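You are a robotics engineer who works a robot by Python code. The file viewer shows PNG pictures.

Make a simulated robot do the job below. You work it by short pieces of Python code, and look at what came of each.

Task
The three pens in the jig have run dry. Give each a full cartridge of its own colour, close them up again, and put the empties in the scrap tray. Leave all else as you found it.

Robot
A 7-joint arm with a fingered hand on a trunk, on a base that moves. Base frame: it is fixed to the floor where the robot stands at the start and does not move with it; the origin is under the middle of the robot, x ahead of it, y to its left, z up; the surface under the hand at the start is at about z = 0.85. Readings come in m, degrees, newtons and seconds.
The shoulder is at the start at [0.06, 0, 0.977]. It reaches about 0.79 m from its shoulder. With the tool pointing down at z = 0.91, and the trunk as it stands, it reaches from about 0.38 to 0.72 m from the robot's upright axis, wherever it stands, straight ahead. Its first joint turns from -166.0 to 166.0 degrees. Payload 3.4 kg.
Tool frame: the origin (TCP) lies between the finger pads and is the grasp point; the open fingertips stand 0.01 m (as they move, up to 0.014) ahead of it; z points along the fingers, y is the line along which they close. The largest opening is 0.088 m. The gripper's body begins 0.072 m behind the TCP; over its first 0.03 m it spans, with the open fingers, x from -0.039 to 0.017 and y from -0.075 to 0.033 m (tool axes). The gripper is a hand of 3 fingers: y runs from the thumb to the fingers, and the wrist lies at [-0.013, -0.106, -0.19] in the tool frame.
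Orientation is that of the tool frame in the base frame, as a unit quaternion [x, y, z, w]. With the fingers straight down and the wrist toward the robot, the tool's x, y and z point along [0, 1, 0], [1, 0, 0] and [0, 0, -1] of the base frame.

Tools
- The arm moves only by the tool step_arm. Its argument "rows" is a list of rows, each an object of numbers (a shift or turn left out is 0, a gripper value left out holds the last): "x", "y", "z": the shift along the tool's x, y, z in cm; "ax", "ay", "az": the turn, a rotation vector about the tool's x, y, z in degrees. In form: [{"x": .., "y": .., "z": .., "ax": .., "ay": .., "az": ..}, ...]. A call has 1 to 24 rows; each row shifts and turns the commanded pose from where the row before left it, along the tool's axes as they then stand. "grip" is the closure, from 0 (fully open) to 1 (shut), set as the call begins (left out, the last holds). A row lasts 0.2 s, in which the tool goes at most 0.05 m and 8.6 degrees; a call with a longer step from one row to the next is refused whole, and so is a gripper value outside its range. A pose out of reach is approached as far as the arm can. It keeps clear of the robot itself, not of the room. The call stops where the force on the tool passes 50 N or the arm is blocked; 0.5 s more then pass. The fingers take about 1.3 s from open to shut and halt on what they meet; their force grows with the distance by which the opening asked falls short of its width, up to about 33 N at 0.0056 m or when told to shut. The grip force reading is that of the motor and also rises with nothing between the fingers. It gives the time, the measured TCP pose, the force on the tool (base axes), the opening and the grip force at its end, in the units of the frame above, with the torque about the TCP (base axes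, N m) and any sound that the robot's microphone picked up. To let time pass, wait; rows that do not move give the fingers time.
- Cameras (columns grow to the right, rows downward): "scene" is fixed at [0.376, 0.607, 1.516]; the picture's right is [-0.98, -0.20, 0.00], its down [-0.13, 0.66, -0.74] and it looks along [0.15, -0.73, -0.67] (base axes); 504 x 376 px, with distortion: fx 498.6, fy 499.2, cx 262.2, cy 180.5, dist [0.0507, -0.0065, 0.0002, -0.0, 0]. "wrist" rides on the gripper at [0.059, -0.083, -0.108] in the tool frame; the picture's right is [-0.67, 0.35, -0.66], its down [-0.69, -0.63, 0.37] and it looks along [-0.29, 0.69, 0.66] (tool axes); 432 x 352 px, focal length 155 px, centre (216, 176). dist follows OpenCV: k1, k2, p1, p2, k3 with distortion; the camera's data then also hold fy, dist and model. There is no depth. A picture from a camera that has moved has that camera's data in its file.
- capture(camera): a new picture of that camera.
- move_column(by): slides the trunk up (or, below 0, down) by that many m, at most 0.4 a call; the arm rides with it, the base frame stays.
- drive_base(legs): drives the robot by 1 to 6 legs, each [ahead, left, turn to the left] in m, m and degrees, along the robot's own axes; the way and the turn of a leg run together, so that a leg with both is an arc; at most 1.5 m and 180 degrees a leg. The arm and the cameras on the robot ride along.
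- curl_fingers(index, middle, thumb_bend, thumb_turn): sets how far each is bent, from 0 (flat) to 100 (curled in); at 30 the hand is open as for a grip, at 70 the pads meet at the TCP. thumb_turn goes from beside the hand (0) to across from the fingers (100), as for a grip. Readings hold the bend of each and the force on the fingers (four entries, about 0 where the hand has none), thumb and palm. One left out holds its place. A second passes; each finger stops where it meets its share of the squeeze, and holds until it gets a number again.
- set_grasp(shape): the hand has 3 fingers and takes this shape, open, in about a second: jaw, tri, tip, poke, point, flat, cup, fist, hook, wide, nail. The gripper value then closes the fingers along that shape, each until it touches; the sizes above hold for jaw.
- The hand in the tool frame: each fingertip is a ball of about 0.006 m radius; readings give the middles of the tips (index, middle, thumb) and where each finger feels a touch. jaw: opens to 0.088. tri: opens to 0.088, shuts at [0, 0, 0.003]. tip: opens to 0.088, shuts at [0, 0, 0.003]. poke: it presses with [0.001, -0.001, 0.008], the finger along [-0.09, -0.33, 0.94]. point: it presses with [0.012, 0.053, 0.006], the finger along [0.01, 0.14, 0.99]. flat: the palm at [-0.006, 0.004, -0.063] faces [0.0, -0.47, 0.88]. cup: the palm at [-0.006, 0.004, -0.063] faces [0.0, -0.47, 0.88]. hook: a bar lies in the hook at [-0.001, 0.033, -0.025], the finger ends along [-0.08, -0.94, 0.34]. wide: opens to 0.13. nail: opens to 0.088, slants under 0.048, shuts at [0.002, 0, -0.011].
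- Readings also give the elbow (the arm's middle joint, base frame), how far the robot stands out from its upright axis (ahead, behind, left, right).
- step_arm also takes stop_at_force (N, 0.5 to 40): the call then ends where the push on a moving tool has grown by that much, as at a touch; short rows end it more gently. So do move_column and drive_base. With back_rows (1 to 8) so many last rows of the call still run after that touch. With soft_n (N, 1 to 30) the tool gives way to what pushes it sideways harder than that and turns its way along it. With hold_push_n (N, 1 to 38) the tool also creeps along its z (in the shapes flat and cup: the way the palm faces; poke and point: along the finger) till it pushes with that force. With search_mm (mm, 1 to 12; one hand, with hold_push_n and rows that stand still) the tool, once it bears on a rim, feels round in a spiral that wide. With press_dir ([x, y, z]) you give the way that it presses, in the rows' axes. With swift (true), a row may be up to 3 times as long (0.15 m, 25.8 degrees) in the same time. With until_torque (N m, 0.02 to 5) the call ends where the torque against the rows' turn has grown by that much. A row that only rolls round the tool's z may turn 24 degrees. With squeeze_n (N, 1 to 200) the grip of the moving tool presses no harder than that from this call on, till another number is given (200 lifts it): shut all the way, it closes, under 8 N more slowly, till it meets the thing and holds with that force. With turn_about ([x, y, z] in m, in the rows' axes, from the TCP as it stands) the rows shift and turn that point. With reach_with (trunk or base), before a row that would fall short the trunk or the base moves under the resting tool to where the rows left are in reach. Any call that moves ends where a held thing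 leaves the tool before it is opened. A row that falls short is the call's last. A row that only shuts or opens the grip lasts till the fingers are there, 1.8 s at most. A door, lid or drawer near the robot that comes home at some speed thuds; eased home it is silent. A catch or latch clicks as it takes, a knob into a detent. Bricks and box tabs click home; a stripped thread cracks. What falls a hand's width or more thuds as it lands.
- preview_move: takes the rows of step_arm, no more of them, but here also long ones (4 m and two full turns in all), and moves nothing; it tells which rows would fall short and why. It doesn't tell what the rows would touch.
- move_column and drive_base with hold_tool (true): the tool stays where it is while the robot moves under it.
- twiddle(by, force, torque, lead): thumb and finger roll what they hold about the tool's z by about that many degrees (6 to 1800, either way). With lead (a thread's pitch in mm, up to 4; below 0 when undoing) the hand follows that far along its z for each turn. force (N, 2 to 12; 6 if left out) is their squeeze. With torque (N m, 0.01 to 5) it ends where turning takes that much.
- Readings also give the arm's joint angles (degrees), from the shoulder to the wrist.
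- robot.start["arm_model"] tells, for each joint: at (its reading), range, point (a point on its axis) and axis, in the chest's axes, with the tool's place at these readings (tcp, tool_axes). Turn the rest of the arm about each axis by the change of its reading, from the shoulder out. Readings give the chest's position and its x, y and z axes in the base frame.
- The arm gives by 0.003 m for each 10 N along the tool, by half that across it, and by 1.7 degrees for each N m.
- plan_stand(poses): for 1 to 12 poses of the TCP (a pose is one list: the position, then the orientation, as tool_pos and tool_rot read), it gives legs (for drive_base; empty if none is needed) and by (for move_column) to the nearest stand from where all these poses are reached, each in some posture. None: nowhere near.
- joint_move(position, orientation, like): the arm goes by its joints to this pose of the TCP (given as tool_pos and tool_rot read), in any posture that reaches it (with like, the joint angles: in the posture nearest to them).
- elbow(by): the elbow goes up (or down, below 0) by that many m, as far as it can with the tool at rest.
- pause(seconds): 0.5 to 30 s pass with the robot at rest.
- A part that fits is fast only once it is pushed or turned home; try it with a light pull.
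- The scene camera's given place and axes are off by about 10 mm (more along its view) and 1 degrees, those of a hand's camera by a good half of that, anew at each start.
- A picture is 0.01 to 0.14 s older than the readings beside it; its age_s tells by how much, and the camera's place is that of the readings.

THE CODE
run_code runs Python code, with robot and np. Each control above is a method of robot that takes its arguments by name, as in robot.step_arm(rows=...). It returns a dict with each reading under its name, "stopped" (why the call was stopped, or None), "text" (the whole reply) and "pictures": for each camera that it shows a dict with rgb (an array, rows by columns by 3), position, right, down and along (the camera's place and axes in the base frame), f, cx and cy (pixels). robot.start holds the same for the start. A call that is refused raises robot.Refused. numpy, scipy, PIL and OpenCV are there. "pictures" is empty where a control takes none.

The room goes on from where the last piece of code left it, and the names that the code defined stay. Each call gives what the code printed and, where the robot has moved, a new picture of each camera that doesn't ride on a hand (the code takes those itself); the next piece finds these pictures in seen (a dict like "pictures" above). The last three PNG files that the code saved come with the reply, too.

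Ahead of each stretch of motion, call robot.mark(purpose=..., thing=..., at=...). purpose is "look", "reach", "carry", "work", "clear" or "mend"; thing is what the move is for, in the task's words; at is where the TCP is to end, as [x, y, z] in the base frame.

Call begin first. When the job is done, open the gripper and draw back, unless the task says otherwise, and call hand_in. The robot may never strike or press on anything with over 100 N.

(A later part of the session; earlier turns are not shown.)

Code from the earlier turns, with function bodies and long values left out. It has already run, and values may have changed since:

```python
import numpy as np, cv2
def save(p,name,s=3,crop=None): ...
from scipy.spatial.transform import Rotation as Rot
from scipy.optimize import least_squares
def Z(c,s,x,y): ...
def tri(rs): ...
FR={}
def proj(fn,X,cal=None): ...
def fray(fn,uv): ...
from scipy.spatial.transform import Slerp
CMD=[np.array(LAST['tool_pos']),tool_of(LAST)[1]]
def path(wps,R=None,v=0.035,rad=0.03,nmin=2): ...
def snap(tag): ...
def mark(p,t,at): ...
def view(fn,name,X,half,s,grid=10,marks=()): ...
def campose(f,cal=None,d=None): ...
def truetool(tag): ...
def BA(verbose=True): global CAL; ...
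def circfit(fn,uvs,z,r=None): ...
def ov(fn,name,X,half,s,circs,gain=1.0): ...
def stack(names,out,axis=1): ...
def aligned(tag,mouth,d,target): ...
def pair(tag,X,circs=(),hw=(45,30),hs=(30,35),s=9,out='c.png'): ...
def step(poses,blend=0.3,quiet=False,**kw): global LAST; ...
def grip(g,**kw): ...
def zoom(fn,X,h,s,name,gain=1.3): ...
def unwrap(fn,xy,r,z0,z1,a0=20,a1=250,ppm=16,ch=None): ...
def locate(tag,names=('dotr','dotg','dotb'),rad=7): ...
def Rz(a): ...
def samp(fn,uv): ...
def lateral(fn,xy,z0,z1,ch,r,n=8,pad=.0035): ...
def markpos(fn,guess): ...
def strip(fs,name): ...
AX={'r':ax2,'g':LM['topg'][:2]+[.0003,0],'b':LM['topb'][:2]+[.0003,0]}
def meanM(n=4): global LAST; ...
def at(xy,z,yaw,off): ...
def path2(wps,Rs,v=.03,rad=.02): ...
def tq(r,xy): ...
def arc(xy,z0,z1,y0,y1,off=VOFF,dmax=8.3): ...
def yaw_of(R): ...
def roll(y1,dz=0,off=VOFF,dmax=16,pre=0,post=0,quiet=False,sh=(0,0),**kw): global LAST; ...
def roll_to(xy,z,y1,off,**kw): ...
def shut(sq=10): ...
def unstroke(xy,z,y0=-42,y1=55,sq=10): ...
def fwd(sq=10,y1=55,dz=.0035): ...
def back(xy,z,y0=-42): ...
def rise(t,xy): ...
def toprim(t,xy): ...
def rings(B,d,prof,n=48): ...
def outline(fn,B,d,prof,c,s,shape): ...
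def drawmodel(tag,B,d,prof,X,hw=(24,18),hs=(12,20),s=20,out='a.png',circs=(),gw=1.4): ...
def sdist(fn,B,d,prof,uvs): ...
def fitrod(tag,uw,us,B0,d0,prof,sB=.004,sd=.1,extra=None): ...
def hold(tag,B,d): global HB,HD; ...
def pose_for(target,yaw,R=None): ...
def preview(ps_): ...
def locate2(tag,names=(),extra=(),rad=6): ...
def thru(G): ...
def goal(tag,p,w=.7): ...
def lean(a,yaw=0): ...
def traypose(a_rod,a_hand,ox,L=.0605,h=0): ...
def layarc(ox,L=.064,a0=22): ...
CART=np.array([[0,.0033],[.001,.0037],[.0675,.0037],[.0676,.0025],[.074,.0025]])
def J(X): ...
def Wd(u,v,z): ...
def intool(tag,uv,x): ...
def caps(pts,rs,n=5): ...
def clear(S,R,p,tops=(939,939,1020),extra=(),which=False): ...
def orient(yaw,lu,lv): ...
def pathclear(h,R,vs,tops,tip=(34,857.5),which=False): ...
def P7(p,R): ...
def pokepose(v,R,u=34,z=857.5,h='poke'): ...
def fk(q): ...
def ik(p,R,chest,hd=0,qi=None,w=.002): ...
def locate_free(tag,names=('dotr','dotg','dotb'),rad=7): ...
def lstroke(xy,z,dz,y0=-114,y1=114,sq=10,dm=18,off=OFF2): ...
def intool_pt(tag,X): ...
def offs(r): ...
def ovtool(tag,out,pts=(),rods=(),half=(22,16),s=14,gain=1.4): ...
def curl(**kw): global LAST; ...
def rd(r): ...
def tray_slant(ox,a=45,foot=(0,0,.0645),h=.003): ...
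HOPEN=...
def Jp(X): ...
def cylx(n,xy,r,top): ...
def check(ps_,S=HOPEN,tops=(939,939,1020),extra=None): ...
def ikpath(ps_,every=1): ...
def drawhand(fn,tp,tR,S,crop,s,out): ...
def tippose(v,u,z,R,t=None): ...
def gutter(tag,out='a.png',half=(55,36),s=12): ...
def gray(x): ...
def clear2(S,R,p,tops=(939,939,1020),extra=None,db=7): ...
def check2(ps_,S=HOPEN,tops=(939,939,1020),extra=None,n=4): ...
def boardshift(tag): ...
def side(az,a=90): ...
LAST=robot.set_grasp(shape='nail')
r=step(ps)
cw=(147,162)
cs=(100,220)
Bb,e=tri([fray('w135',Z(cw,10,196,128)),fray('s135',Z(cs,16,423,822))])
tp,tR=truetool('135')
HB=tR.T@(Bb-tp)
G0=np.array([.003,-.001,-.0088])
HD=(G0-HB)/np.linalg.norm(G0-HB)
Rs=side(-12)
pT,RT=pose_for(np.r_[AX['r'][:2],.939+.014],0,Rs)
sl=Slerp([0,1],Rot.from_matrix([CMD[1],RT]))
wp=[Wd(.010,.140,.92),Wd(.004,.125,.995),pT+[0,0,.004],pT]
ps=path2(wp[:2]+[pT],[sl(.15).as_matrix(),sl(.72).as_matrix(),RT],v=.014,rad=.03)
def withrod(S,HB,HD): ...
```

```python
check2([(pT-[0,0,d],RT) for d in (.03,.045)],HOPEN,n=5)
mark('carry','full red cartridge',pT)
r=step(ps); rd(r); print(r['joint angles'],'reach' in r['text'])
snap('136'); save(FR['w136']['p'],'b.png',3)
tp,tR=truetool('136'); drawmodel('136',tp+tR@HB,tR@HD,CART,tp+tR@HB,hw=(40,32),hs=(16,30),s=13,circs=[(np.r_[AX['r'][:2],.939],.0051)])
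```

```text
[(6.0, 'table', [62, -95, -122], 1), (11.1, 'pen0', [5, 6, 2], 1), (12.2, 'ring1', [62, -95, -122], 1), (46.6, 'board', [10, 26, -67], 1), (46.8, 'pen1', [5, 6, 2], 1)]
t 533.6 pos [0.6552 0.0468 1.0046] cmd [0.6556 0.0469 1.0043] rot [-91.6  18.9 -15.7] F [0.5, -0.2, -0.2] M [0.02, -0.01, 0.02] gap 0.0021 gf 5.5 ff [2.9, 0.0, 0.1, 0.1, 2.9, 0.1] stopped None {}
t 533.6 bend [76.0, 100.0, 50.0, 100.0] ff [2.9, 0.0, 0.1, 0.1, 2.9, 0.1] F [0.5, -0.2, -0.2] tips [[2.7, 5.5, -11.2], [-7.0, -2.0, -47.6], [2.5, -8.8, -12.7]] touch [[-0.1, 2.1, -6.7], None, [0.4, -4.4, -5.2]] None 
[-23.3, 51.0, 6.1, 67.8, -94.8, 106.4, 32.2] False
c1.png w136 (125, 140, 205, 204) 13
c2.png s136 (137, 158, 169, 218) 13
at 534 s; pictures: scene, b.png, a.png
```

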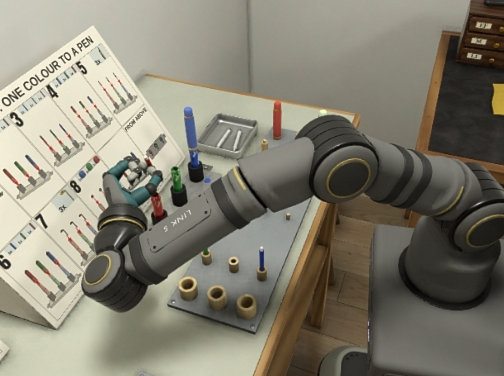

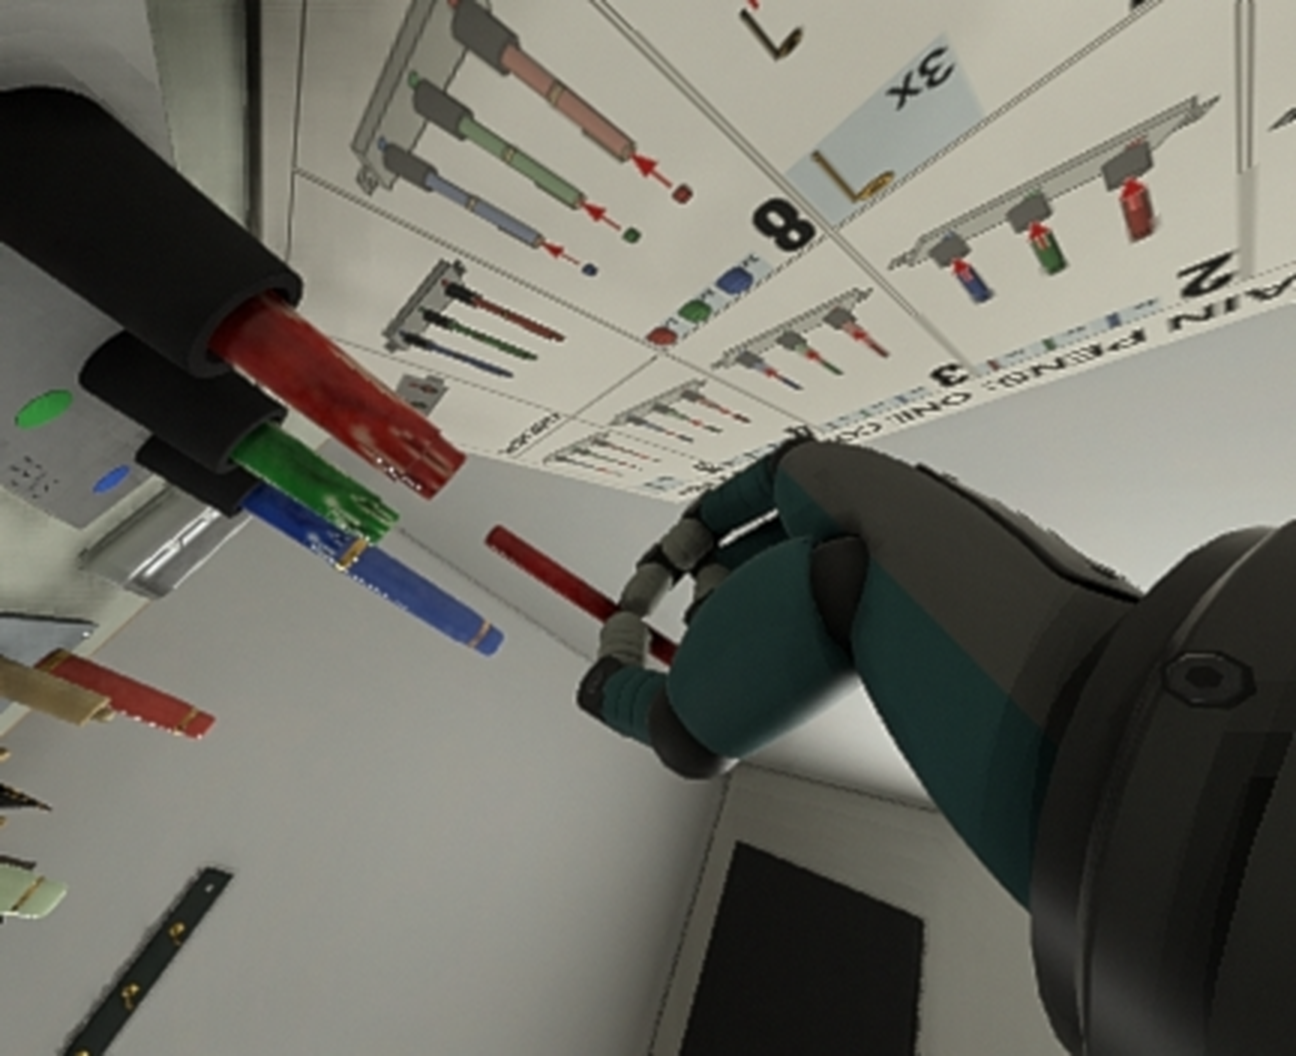

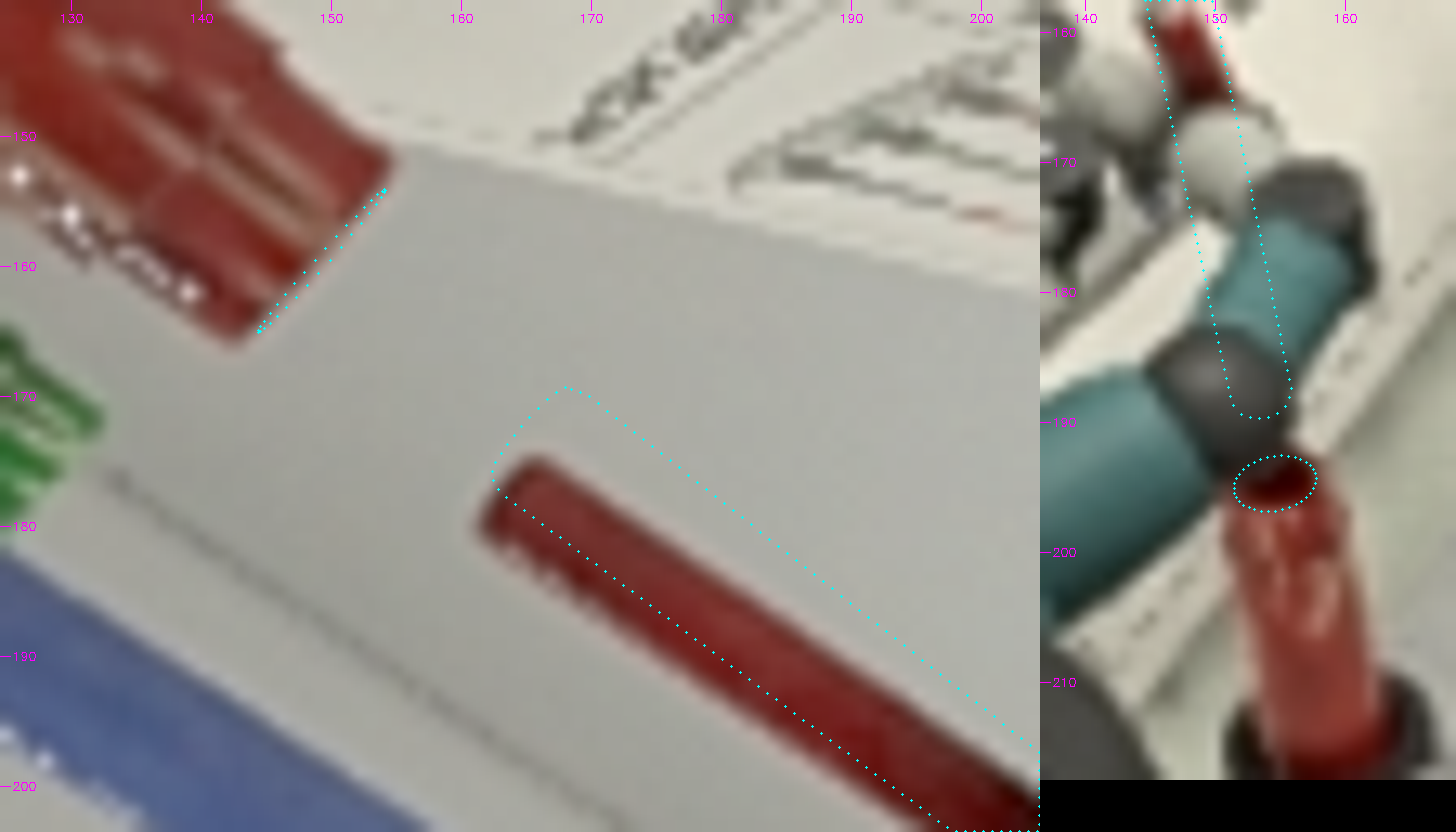

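```python
snap('137'); locate('137',('dotg','dotb'),rad=12)
print(CART)
view('w137','a.png',tp+tR@np.array([.02,-.003,-.008]),(45,35),15)
view('s137','b.png',tp+tR@np.array([-.005,0,-.008]),(16,24),24)
print(np.abs(FR['w137']['p']['rgb'].astype(float)-FR['w136']['p']['rgb']).mean(2)[170:225,160:230].max())
```

```text
137 d [-0.3 -0.1  0.7 -0.4  0.2 -0.1] cost 0.5 [0.6549 0.0467 1.0053]
[[0.     0.0033]
 [0.001  0.0037]
 [0.0675 0.0037]
 [0.0676 0.0025]
 [0.074  0.0025]]
a.png w137 (148, 160, 238, 230) 15
b.png s137 (132, 137, 164, 185) 24
8.333333333333334
at 534 s; pictures: a.png, b.png
```

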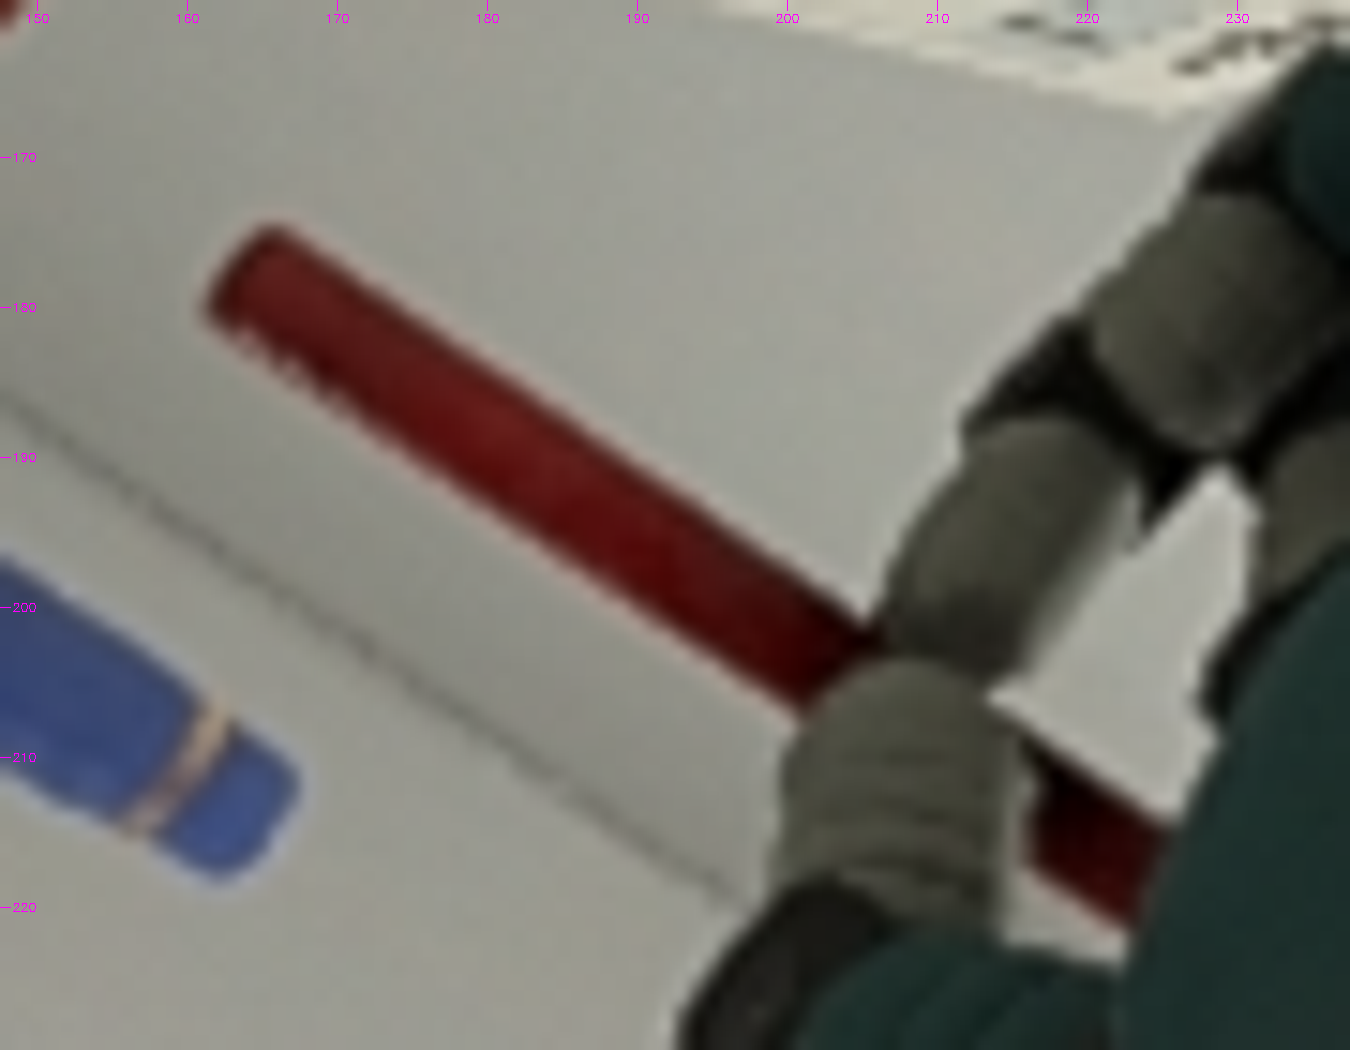

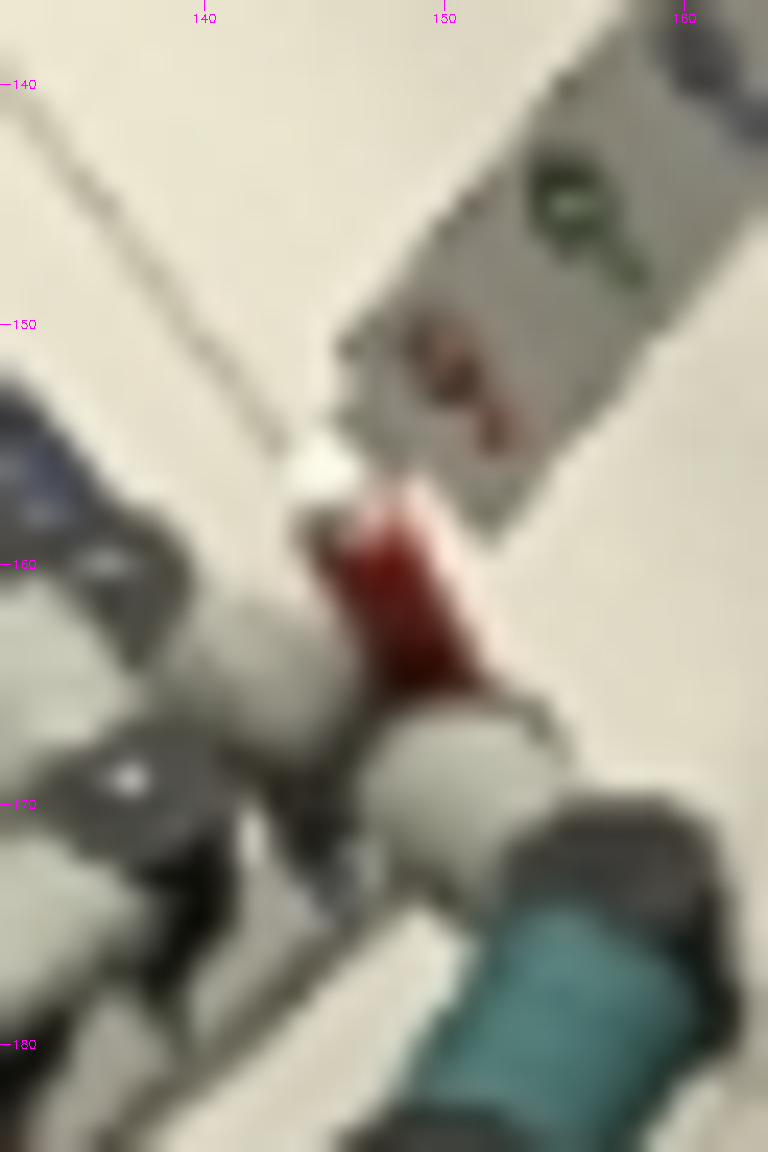

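```python
from scipy.ndimage import map_coordinates
def edges(fn,p0,p1,n,ch=1,half=7,lin=True):
    im=FR[fn]['p']['rgb'].astype(float)[...,ch]/255; im=im**2.2 if lin else im
    p0=np.array(p0,float);p1=np.array(p1,float); a=(p1-p0)/np.linalg.norm(p1-p0); nn=np.array([-a[1],a[0]]); out=[];ws=[]
    for s_ in np.linspace(0,1,n):
        c=p0+(p1-p0)*s_; ts=np.linspace(-half,half,141); prof=np.mean([map_coordinates(im,[(c+a*o)[1]+nn[1]*ts,(c+a*o)[0]+nn[0]*ts],order=1) for o in(-1,0,1)],0)
        mid=prof[np.abs(ts)<1.5].mean(); e=[]
        for sg in(-1,1):
            bg=prof[sg*ts>half-1.2].mean(); cov=np.clip((prof-bg)/(mid-bg),-.3,1.1); e.append(sg*cov[sg*ts>0].sum()*.1)
        out+=[c+nn*e[0],c+nn*e[1]]; ws.append(e[1]-e[0])
    return np.array(out),np.round(ws,2)
cw=(148,160); cs=(132,137)
for lin in (True,False):
    uw,ws=edges('w137',Z(cw,15,300,312),Z(cw,15,790,632),9,lin=lin); print(ws)
    u2,w2=edges('w135',Z((147,162),10,240,160),Z((147,162),10,540,380),9,lin=lin,ch=2); print('135',w2)
    print('135 resid',np.round(sdist('w135',Bb,truetool('135')[1]@HD,CART,u2).reshape(-1,2).sum(1),2))
```

```text
[7.97 8.04 8.02 8.12 8.08 8.02 8.07 7.93 7.97]
135 [9.45 9.54 9.79 9.34 9.28 8.39 7.63 7.84 7.67]
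135 resid [-0.38 -0.16  0.21 -0.12 -0.05 -0.83 -1.46 -1.13 -1.18]
[7.39 7.5  7.47 7.69 7.64 7.44 7.5  7.48 7.34]
135 [9.02 9.11 9.31 8.93 8.88 8.09 7.42 7.38 7.2 ]
135 resid [-0.81 -0.59 -0.27 -0.53 -0.46 -1.13 -1.67 -1.59 -1.65]
at 534 s; pictures: none, as the robot has not moved
```

```python
uw,ws=edges('w137',Z(cw,15,300,312),Z(cw,15,790,632),9,lin=True)
uw=np.r_[uw,[Z(cw,15,*q) for q in((222,270),(245,240),(1080,768),(1140,808),(1075,900))]]
us=[Z(cs,24,*q) for q in((308,555),(335,605),(412,505),(445,580),(480,660))]
tp,tR=truetool('137')
def ex(G=None,top=True):
    def f(B,d):
        o=list((proj('s137',B+d*.074)[0]-np.array(Z(cs,24,325,468)))/.4) if top else []
        if G is not None:
            g=tp+tR@np.array(G); o+=list(((B+d*((g-B)@d))-g)[:2]/.0012)
        return np.array(o)
    return f
for G in (None,(.002,-.001,-.006)):
    B,d=fitrod('137',uw,us,tp+tR@HB,tR@HD,CART,sB=.01,sd=.2,extra=ex(G))
    print('J foot',J(B),'top',J(B+d*.074),'in tool',np.round(tR.T@(B-tp)*1000,1),np.round(tR.T@d,3),'at grip',np.round(tR.T@(B+d*.049-tp)*1000,1))
drawmodel('137',B,d,CART,B+d*.04,hw=(40,32),hs=(16,30),s=13)
print(J(campose(FR['w137'])[0]))
```

```text
B [0.6577 0.0352 0.9589] lean deg [-1.  21.7] res [-0.3 -0.4 -0.3 -0.3 -0.3 -0.3 -0.3 -0.3 -0.3 -0.3 -0.3 -0.3 -0.2 -0.3 -0.4 -0.2 -0.3 -0.3  0.   0.1 -0.7 -0.7 -0.3 -0.   0.  -0.1 -0.4 -0.7] sd [0.62 3.27 0.78 0.55 2.79]
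J foot [  3.   50.1 958.9] top [  -2.9   77.5 1027.4] in tool [47.4  0.4  7.1] [-0.955 -0.026 -0.294] at grip [ 0.6 -0.9 -7.3]
B [0.6578 0.0347 0.959 ] lean deg [-1.  22.1] res [-0.3 -0.4 -0.3 -0.3 -0.3 -0.3 -0.2 -0.3 -0.3 -0.2 -0.3 -0.2 -0.2 -0.3 -0.4 -0.2 -0.3 -0.3  0.   0.1 -0.7 -0.7 -0.3 -0.   0.1 -0.1 -0.4 -0.8] sd [0.52 2.63 0.65 0.52 2.36]
J foot [  3.1  49.6 959. ] top [  -2.8   77.5 1027.3] in tool [47.3  0.7  7.6] [-0.954 -0.03  -0.3  ] at grip [ 0.6 -0.8 -7.1]
c1.png w137 (161, 170, 241, 234) 13
c2.png s137 (135, 136, 167, 196) 13
[-45.1 181.2 933.1]
at 534 s; pictures: a.png
```

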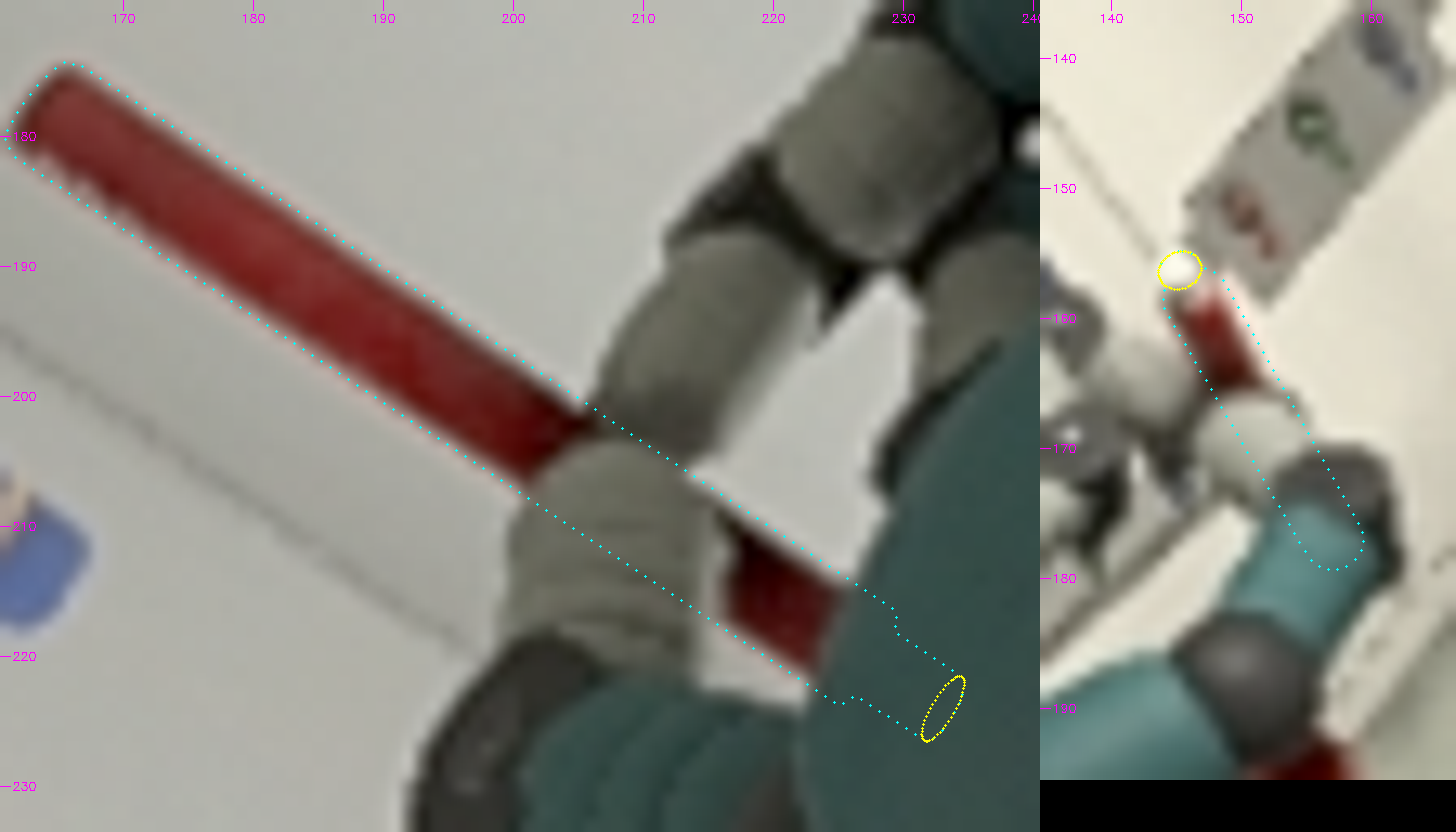

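```python
HB=np.array([.0474,.0004,.0070]); HD=np.array([-.955,-.028,-.294]); HD/=np.linalg.norm(HD)
TH=[]
for w_,s_ in (((600/3,688/3),(157.3,174.3)),((688/3,742/3),(150.3,187.5))):
    X,e=tri([fray('w137',w_),fray('s137',s_)]); TH.append(tR.T@(X-tp)*1000); print(np.round(TH[-1],1),e)
thumb=[np.r_[a+(b-a)*k,ra+(rb-ra)*k] for a,b,ra,rb in((np.array([2,-9,-12.]),TH[0],7,8),(TH[0],TH[1],8,9.5),(TH[1],np.array([0,-22,-66.]),11,15)) for k in np.linspace(0,1,5)]
HN=np.r_[np.array(thumb),HOPEN[HOPEN[:,2]<-60]]
Cs=campose(FR['s137'])[0]
def vis(p,R,X,S_=HN):
    P=p+S_[:,:3]/1000@R.T; v=(Cs-X)/np.linalg.norm(Cs-X); D=P-X; dd=np.linalg.norm(D-np.outer(D@v,v),axis=1)*1000-S_[:,3]; return round(dd.min(),1),np.round(S_[dd.argmin(),:3])
for az in (-12,-20,-28,-36,-44):
    tgt=np.r_[AX['r'][:2],.947]; p,R=pose_for(tgt,0,side(az,73)); q,e=ik(p,R,np.array(LAST['chest position']),w=.01); q2,e2=ik(p-[0,0,.04],R,np.array(LAST['chest position']),qi=q,w=.01)
    print(az,vis(p,R,tgt),vis(p,R,tgt+[0,0,.015]),np.round(q),np.round(q2),round(e2,1)); check2([(p-[0,0,.04],R)],HOPEN,n=4)
```

```text
[  3.6 -23.9 -14.2] [np.float64(0.001633632848267833), np.float64(0.0016336328482679712)]
[ -2.6 -36.4 -44.2] [np.float64(0.0016868812261479813), np.float64(0.001686881226148229)]
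-12 (np.float64(3.8), array([ -3., -36., -44.])) (np.float64(-6.0), array([ -3., -36., -44.])) [-23.  43.   4.  68. -76.  95.  32.] [-25.  46.   1.  70. -74.  92.  37.] 0.0
[(4.2, 'pen0', [5, 6, 2], 0), (43.3, 'ring1', [62, -95, -122], 0), (46.8, 'sock0', [5, 6, 2], 0), (48.4, 'pen1', [5, 6, 2], 0)]
-20 (np.float64(6.7), array([ -3., -36., -44.])) (np.float64(-1.1), array([  0., -30., -29.])) [-23.  50.   4.  55. -74. 103.  29.] [-24.  53.   1.  58. -71. 100.  34.] 0.0
[(4.2, 'pen0', [5, 6, 2], 0), (46.8, 'sock0', [5, 6, 2], 0), (47.7, 'pen1', [5, 6, 2], 0), (47.9, 'board', [10, 26, -67], 0)]
-28 (np.float64(10.6), array([  0., -30., -29.])) (np.float64(0.5), array([  2., -27., -22.])) [-22.  61.   4.  37. -75. 111.  23.] [-23.  62.   2.  42. -71. 109.  29.] 0.0
[(4.2, 'pen0', [5, 6, 2], 0), (42.5, 'board', [10, 26, -67], 0), (46.8, 'sock0', [5, 6, 2], 0), (47.2, 'pen1', [5, 6, 2], 0)]
-36 (np.float64(12.0), array([  2., -27., -22.])) (np.float64(1.5), array([  4., -24., -14.])) [-26.  74. -23.  14. -54. 115.  13.] [-25.  78. -21.  14. -53. 115.  18.] 3.6
[(4.2, 'pen0', [5, 6, 2], 0), (37.9, 'board', [10, 26, -67], 0), (46.7, 'pen1', [5, 9, 0], 0), (46.8, 'sock0', [5, 6, 2], 0)]
-44 (np.float64(12.5), array([  4., -24., -14.])) (np.float64(2.2), array([  4., -24., -14.])) [-28.  76. -52.  14. -26. 115.  13.] [-28.  79. -50.  14. -24. 115.  18.] 15.8
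[(4.2, 'pen0', [5, 6, 2], 0), (34.0, 'board', [9, 24, -70], 0), (45.1, 'pen1', [5, 18, -6], 0), (46.8, 'sock0', [5, 6, 2], 0)]
at 534 s; pictures: none, as the robot has not moved
```

```python
tgt=np.r_[AX['r'][:2],.947]; p,R=pose_for(tgt,0,side(-21,73)); p=p+(CMD[0]-tp)
ps=path([p],R,v=.006); print(len(ps),[J(a+b@HB).tolist() for a,b in ps])
mark('carry','full red cartridge',p)
r=step(ps,blend=0); rd(r); print(r['joint angles'],'reach' in r['text'])
snap('138')
try: locate('138',('dotg','dotb'),rad=12)
except Exception as e: FR['w138']['d']=np.zeros(6); print(e)
tp,tR=truetool('138'); drawmodel('138',tp+tR@HB,tR@HD,CART,tp+tR@HB+[0,0,.015],hw=(40,32),hs=(16,32),s=14,circs=[(np.r_[AX['r'][:2],.939],.0051)])
```

```text
5 [[3.2, 52.9, 955.9], [2.5, 57.5, 952.7], [1.7, 62.9, 949.5], [1.3, 67.6, 947.1], [1.1, 70.1, 946.0]]
t 535.0 pos [0.6558 0.0489 0.993 ] cmd [0.6563 0.0485 0.9933] rot [-68.2  26.3 -17.2] F [-0.1, -0.3, 0.1] M [-0.03, 0.0, -0.01] gap 0.0003 gf 4.6 ff [3.3, 0.1, 0.1, 0.0, 3.2, 0.0] stopped None {}
t 535.0 bend [75.0, 100.0, 52.0, 100.0] ff [3.3, 0.1, 0.1, 0.0, 3.2, 0.0] F [-0.1, -0.3, 0.1] tips [[3.1, 5.1, -10.0], [-7.0, -2.0, -47.6], [3.6, -7.3, -11.2]] touch [[0.4, 3.2, -5.5], None, [-0.1, -4.3, -5.2]] None 
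[-18.7, 52.2, 12.4, 52.8, -79.9, 106.4, 29.1] False
138 d [-0.4 -0.1  0.2  0.   0.1 -0.7] cost 18.9 [0.6554 0.0488 0.9932]
c1.png w138 (138, 154, 218, 218) 14
c2.png s138 (136, 153, 168, 217) 14
at 535 s; pictures: scene, a.png
```

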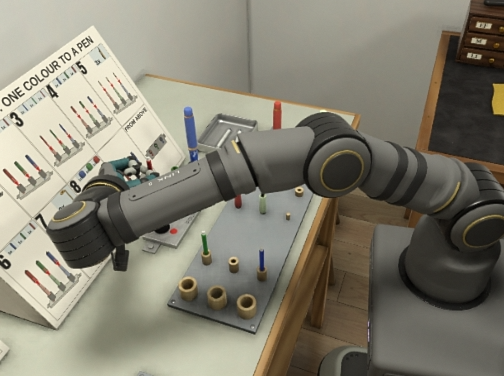

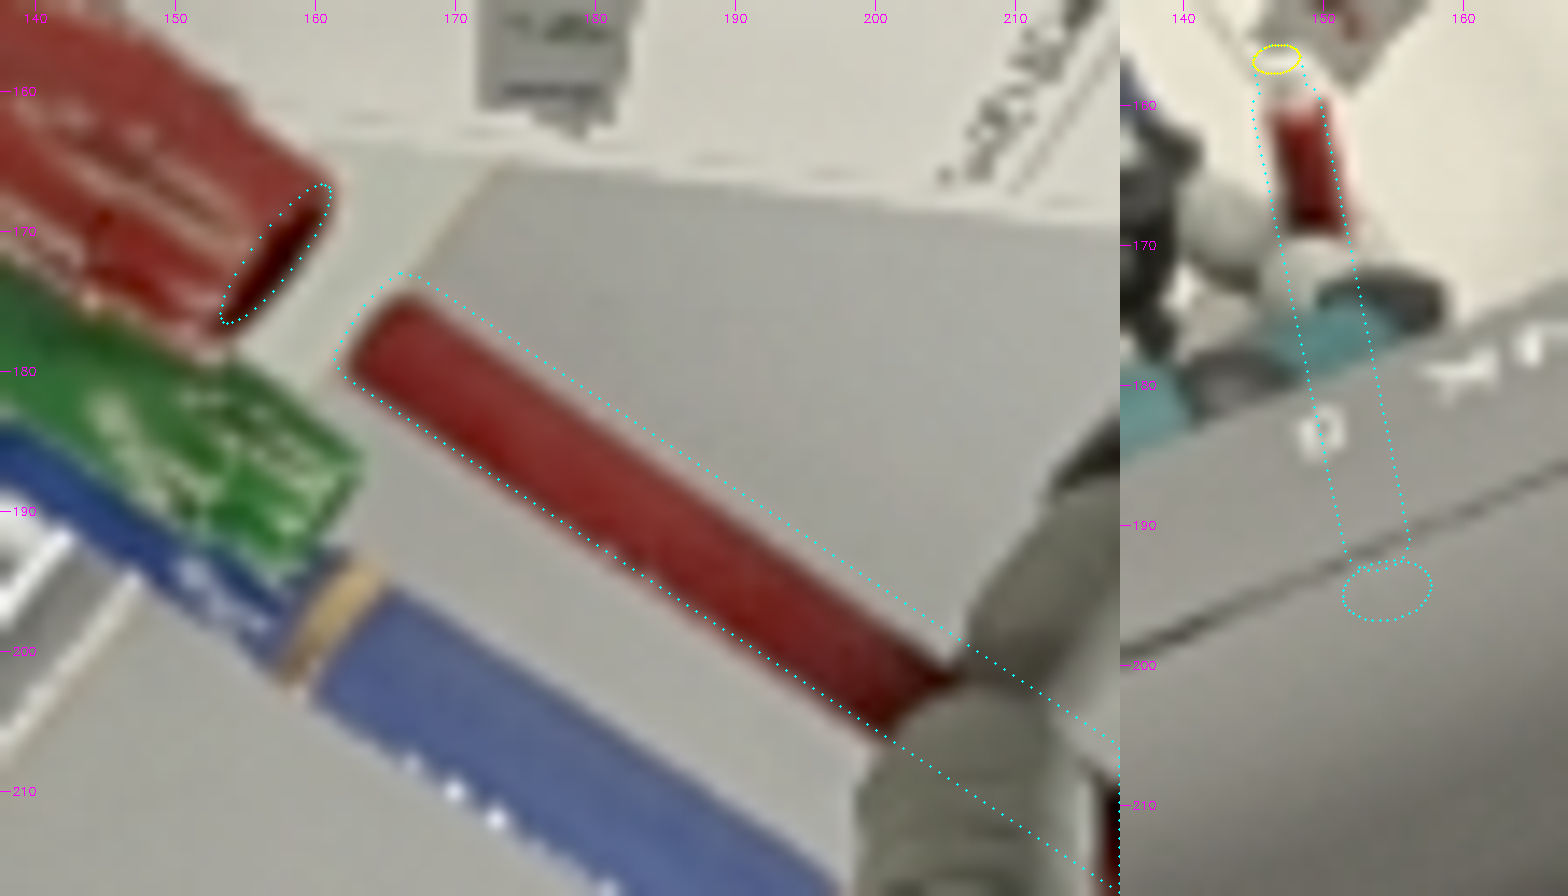

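```python
snap('139'); FR['w139']['d']=np.zeros(6)
print(np.abs(FR['w139']['p']['rgb'].astype(float)-FR['w138']['p']['rgb']).mean(2)[170:225,160:230].max())
view('w139','a.png',tp+tR@np.array([.025,-.003,-.003]),(45,35),15)
view('s139','b.png',tp+tR@np.array([-.010,0,-.008]),(12,14),36)
save(FR['w139']['p'],'c.png',3)
```

```text
18.666666666666668
a.png w139 (142, 158, 232, 228) 15
b.png s139 (136, 148, 160, 176) 36
at 535 s; pictures: a.png, b.png, c.png
```

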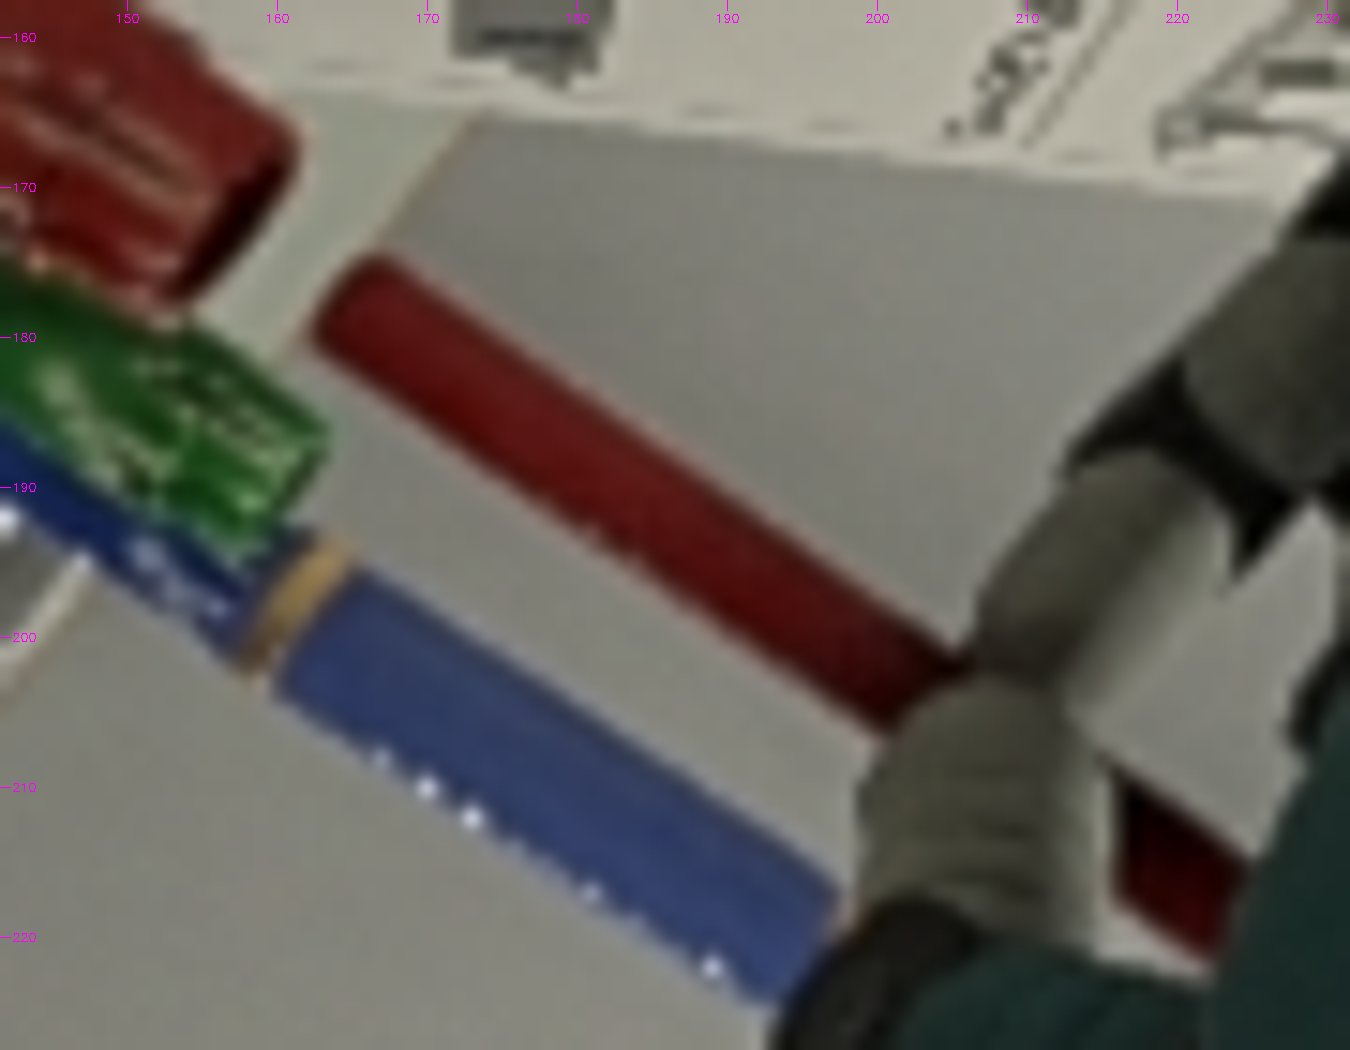

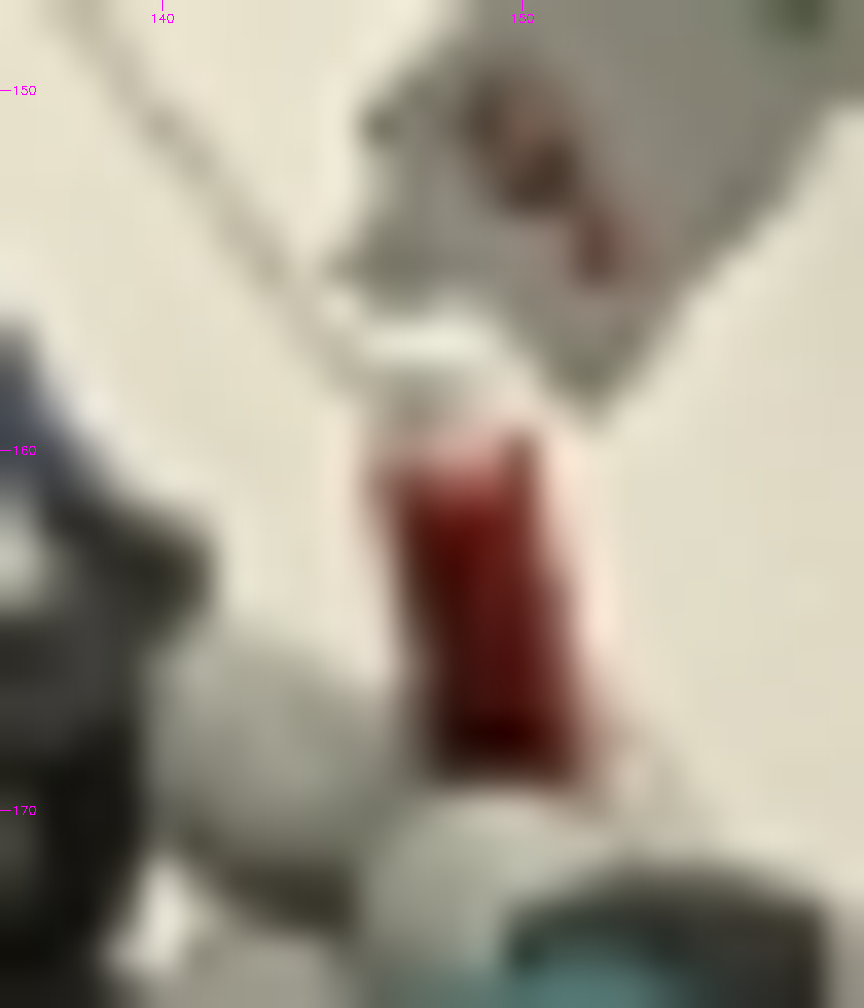

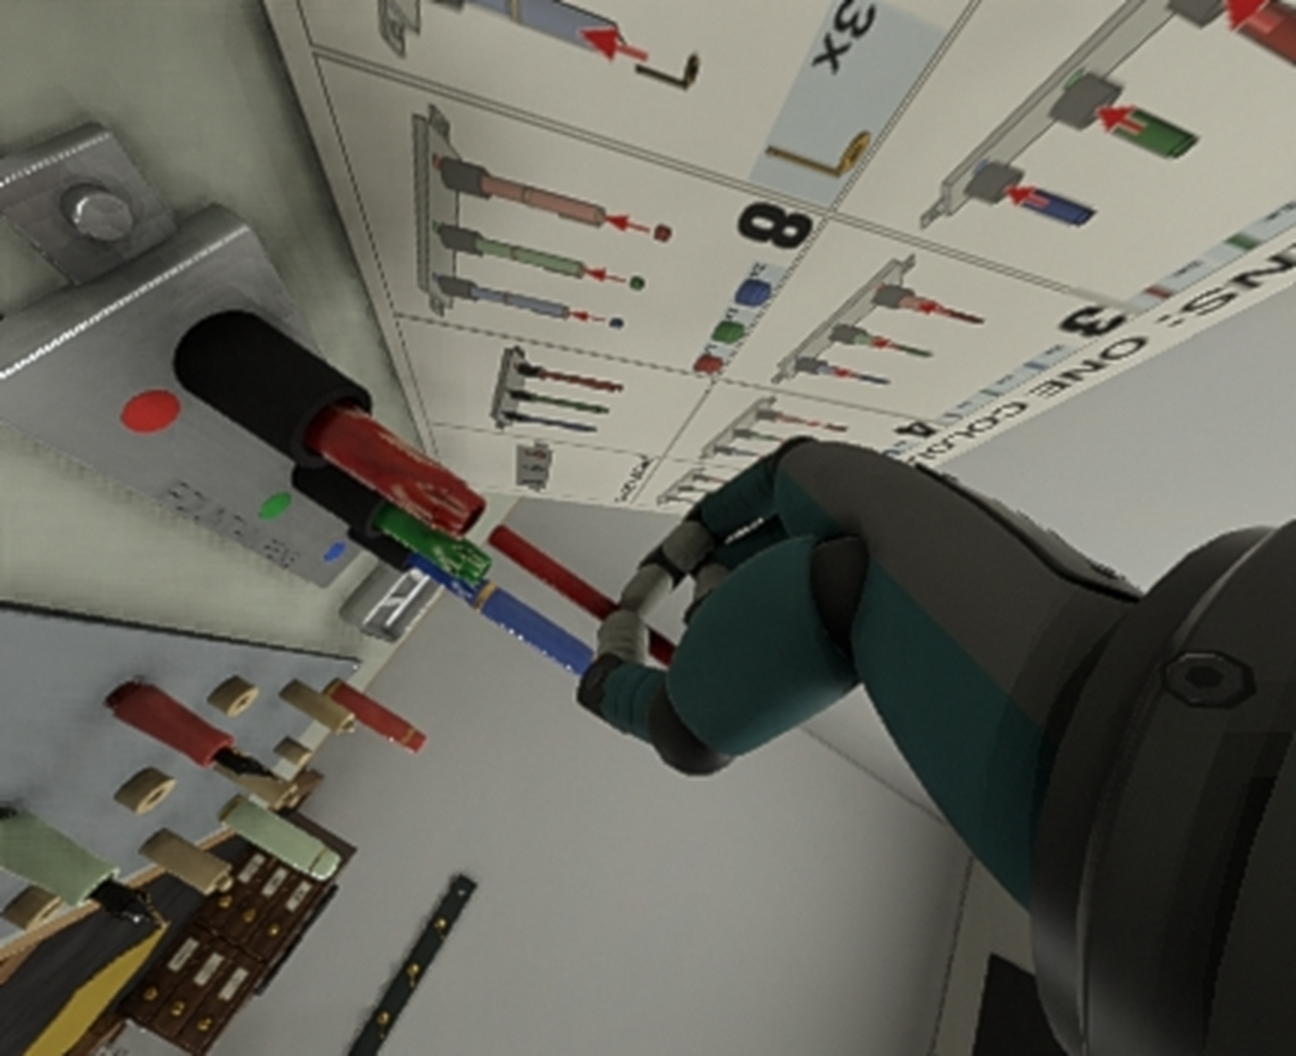

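```python
def avg(tag,n=8):
    for cam,fn in(('scene','s'+tag),('wrist','w'+tag)):
        ims=[robot.capture(camera=cam)['pictures'][cam]['rgb'].astype(float) for _ in range(n)]
        FR[fn]['p']=dict(FR[fn]['p']); FR[fn]['f']=np.mean(ims,0); FR[fn]['p']['rgb']=np.clip(np.round(FR[fn]['f']),0,255).astype(np.uint8)
avg('139'); locate('139',('dotr','dotg'),rad=12); tp,tR=truetool('139')
cw=(142,158); cs=(136,148)
uw,ws=edges('w139',Z(cw,15,400,330),Z(cw,15,860,650),10,lin=True); print(ws)
uw_,ws=edges('w139',Z(cw,15,400,330),Z(cw,15,860,650),10,lin=False); print(ws)
im=FR['s139']['f']
np.set_printoptions(linewidth=200)
print(np.round(im[157:171,143:156,1]).astype(int))
for row in range(160,169):
    g=im[row,:,1]; bg=np.percentile(g[143:157],85); w_=np.clip(bg-g[144:155],0,None); print(row,round((w_*np.arange(144,155)).sum()/w_.sum(),2),round(w_.sum()/w_.max(),2))
print('vertical slope',np.diff(proj('s139',np.array([np.r_[AX['r'][:2],1.015],np.r_[AX['r'][:2],1.0]])),axis=0))
```

```text
139 d [-0.1  0.7  0.3 -0.3  0.1  0.1] cost 1.5 [0.6557 0.0496 0.9933]
[8.09 7.98 8.07 8.01 7.89 7.83 7.85 7.86 7.81 7.73]
[7.68 7.63 7.76 7.58 7.45 7.34 7.32 7.33 7.27 7.17]
[[220 197 193 217 227 233 214 158 130 129 126 185 225]
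 [223 216 185 177 168 182 207 209 140 119 164 218 224]
 [221 223 220 173 140 167 198 208 199 170 221 225 222]
 [220 221 224 164 138 160 158 115 220 223 225 222 221]
 [220 221 221 130  76  86  85  77 206 224 222 221 220]
 [222 222 224 147  44  28  30  60 183 224 222 221 220]
 [223 221 224 174  47  14  24  52 152 224 223 220 220]
 [224 222 225 195  59  15  23  37 110 224 223 220 220]
 [206 216 225 208  85  24  22  30  98 219 222 220 219]
 [175 182 205 210 106  31  19  22  78 189 220 220 219]
 [165 155 166 167  89  25  16  20  64 156 206 221 219]
 [160 152 149 142  88  23   4   6  46 128 178 208 219]
 [152 154 140 127  97  58  57  58  62 129 194 192 217]
 [131 132 123 118 133 161 183 184 156 149 182 186 202]]
160 148.23 3.56
161 148.22 4.61
162 148.37 4.34
163 148.56 4.22
164 148.78 4.36
165 148.91 4.34
166 148.88 4.64
167 148.65 5.52
168 148.78 5.72
vertical slope [[1.5439 7.404 ]]
at 535 s; pictures: none, as the robot has not moved
```

```python
CART2=np.array([[0,.0031],[.001,.00345],[.0675,.00345],[.0676,.0025],[.074,.0025]])
mid=uw.reshape(-1,2,2).mean(1)
def lineres(fn,B,d,pts):
    a,b=proj(fn,np.array([B,B+d*.074])); n=np.array([-(b-a)[1],(b-a)[0]])/np.linalg.norm(b-a); return (np.array(pts)-a)@n
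sc=np.array([(148.22,161),(148.37,162),(148.56,163),(148.78,164),(148.91,165)])
endw=np.array([Z(cw,15,328,302),Z(cw,15,352,272)])
Cw=campose(FR['w139'])[0]; los=np.r_[AX['r'][:2],0]-Cw*[1,1,0]; los/=np.linalg.norm(los); lat=np.cross([0,0,1.],los)
for off in (-6,-4,-2,0,2,4):
    def res(x):
        B=np.r_[AX['r'][:2],.947]+los*off/1000+lat*x[0]/1000+[0,0,x[1]/1000]; d=np.array([0,0,1.])+los*x[2]/50+lat*x[3]/50; d/=np.linalg.norm(d)
        return np.r_[lineres('w139',B,d,mid)/.2,sdist('w139',B,d,CART2,endw)/.3,lineres('s139',B,d,sc).mean()/.1],B,d
    s=least_squares(lambda x:res(x)[0],np.ones(4)*.1,jac=lambda x:np.array([(res(x+e*.1)[0]-res(x-e*.1)[0])/.2 for e in np.eye(4)]).T); _,B,d=res(s.x)
    e=sdist('w139',B,d,CART2,uw).reshape(-1,2).sum(1); lr=lineres('s139',B,d,sc); g=tR.T@(B+d*.049-tp)*1000
    print(off,np.round(s.x,1),'width res',np.round(e[[0,1,2,3,8,9]],2),'slope res',round(np.polyfit(sc[:,1],lr,1)[0],3),'top px',np.round(proj('s139',B+d*.074)[0],1),'sh',np.round(proj('s139',B+d*.0675)[0],1),'grip',np.round(g,1))
print(Z(cs,36,425,340))
```

```text
-6 [-0.4  0.6  4.1 -0.8] width res [-0.46 -0.54 -0.42 -0.45 -0.5  -0.55] slope res 0.032 top px [147.5 155.9] sh [148.  159.4] grip [-0.8 -2.6 -7.7]
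-4 [-0.4  0.3  2.4 -0.8] width res [-0.34 -0.43 -0.32 -0.36 -0.44 -0.49] slope res 0.016 top px [147.5 156.2] sh [148.  159.6] grip [-0.7 -2.4 -7.3]
-2 [-0.5 -0.   0.8 -0.8] width res [-0.22 -0.32 -0.21 -0.26 -0.38 -0.44] slope res -0.001 top px [147.4 156.5] sh [148.  159.8] grip [-0.6 -2.1 -7. ]
0 [-0.5 -0.3 -0.8 -0.7] width res [-0.11 -0.21 -0.11 -0.17 -0.32 -0.39] slope res -0.018 top px [147.3 156.8] sh [148. 160.] grip [-0.4 -1.9 -6.5]
2 [-0.5 -0.7 -2.5 -0.7] width res [ 0.   -0.11 -0.02 -0.08 -0.26 -0.34] slope res -0.036 top px [147.3 157.2] sh [148.  160.3] grip [-0.1 -1.7 -6.1]
4 [-0.5 -1.  -4.1 -0.7] width res [ 0.11 -0.    0.08  0.01 -0.21 -0.29] slope res -0.055 top px [147.3 157.6] sh [148.  160.6] grip [ 0.2 -1.4 -5.6]
(147.30555555555554, 156.94444444444446)
at 535 s; pictures: none, as the robot has not moved
```

```python
p=CMD[0]+los*.0012+lat*.0005
ps=[(p-[0,0,z],CMD[1]) for z in (.003,.006,.0085,.0105)]
mark('carry','full red cartridge',ps[-1][0])
r=step(ps,blend=0,stop_at_force=2); rd(r)
snap('140'); view('w140','a.png',tp+tR@np.array([.03,-.003,-.003]),(45,35),15); view('s140','b.png',tp+tR@np.array([0,0,-.008]),(12,14),36)
```

```text
t 536.2 pos [0.6563 0.0465 0.9834] cmd [0.6568 0.0473 0.9828] rot [-68.2  26.3 -17.2] F [-0.1, 0.4, 0.2] M [0.0, 0.04, 0.0] gap 0.0003 gf 4.8 ff [3.3, 0.1, 0.0, 0.0, 3.2, 0.0] stopped None {}
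t 536.2 bend [75.0, 100.0, 52.0, 100.0] ff [3.3, 0.1, 0.0, 0.0, 3.2, 0.0] F [-0.1, 0.4, 0.2] tips [[3.1, 5.1, -10.0], [-7.0, -2.0, -47.6], [3.6, -7.3, -11.2]] touch [[0.7, 2.5, -6.2], None, [-0.4, -4.0, -5.2]] None 
a.png w140 (146, 162, 236, 232) 15
b.png s140 (136, 154, 160, 182) 36
at 536 s; pictures: scene, a.png, b.png
```

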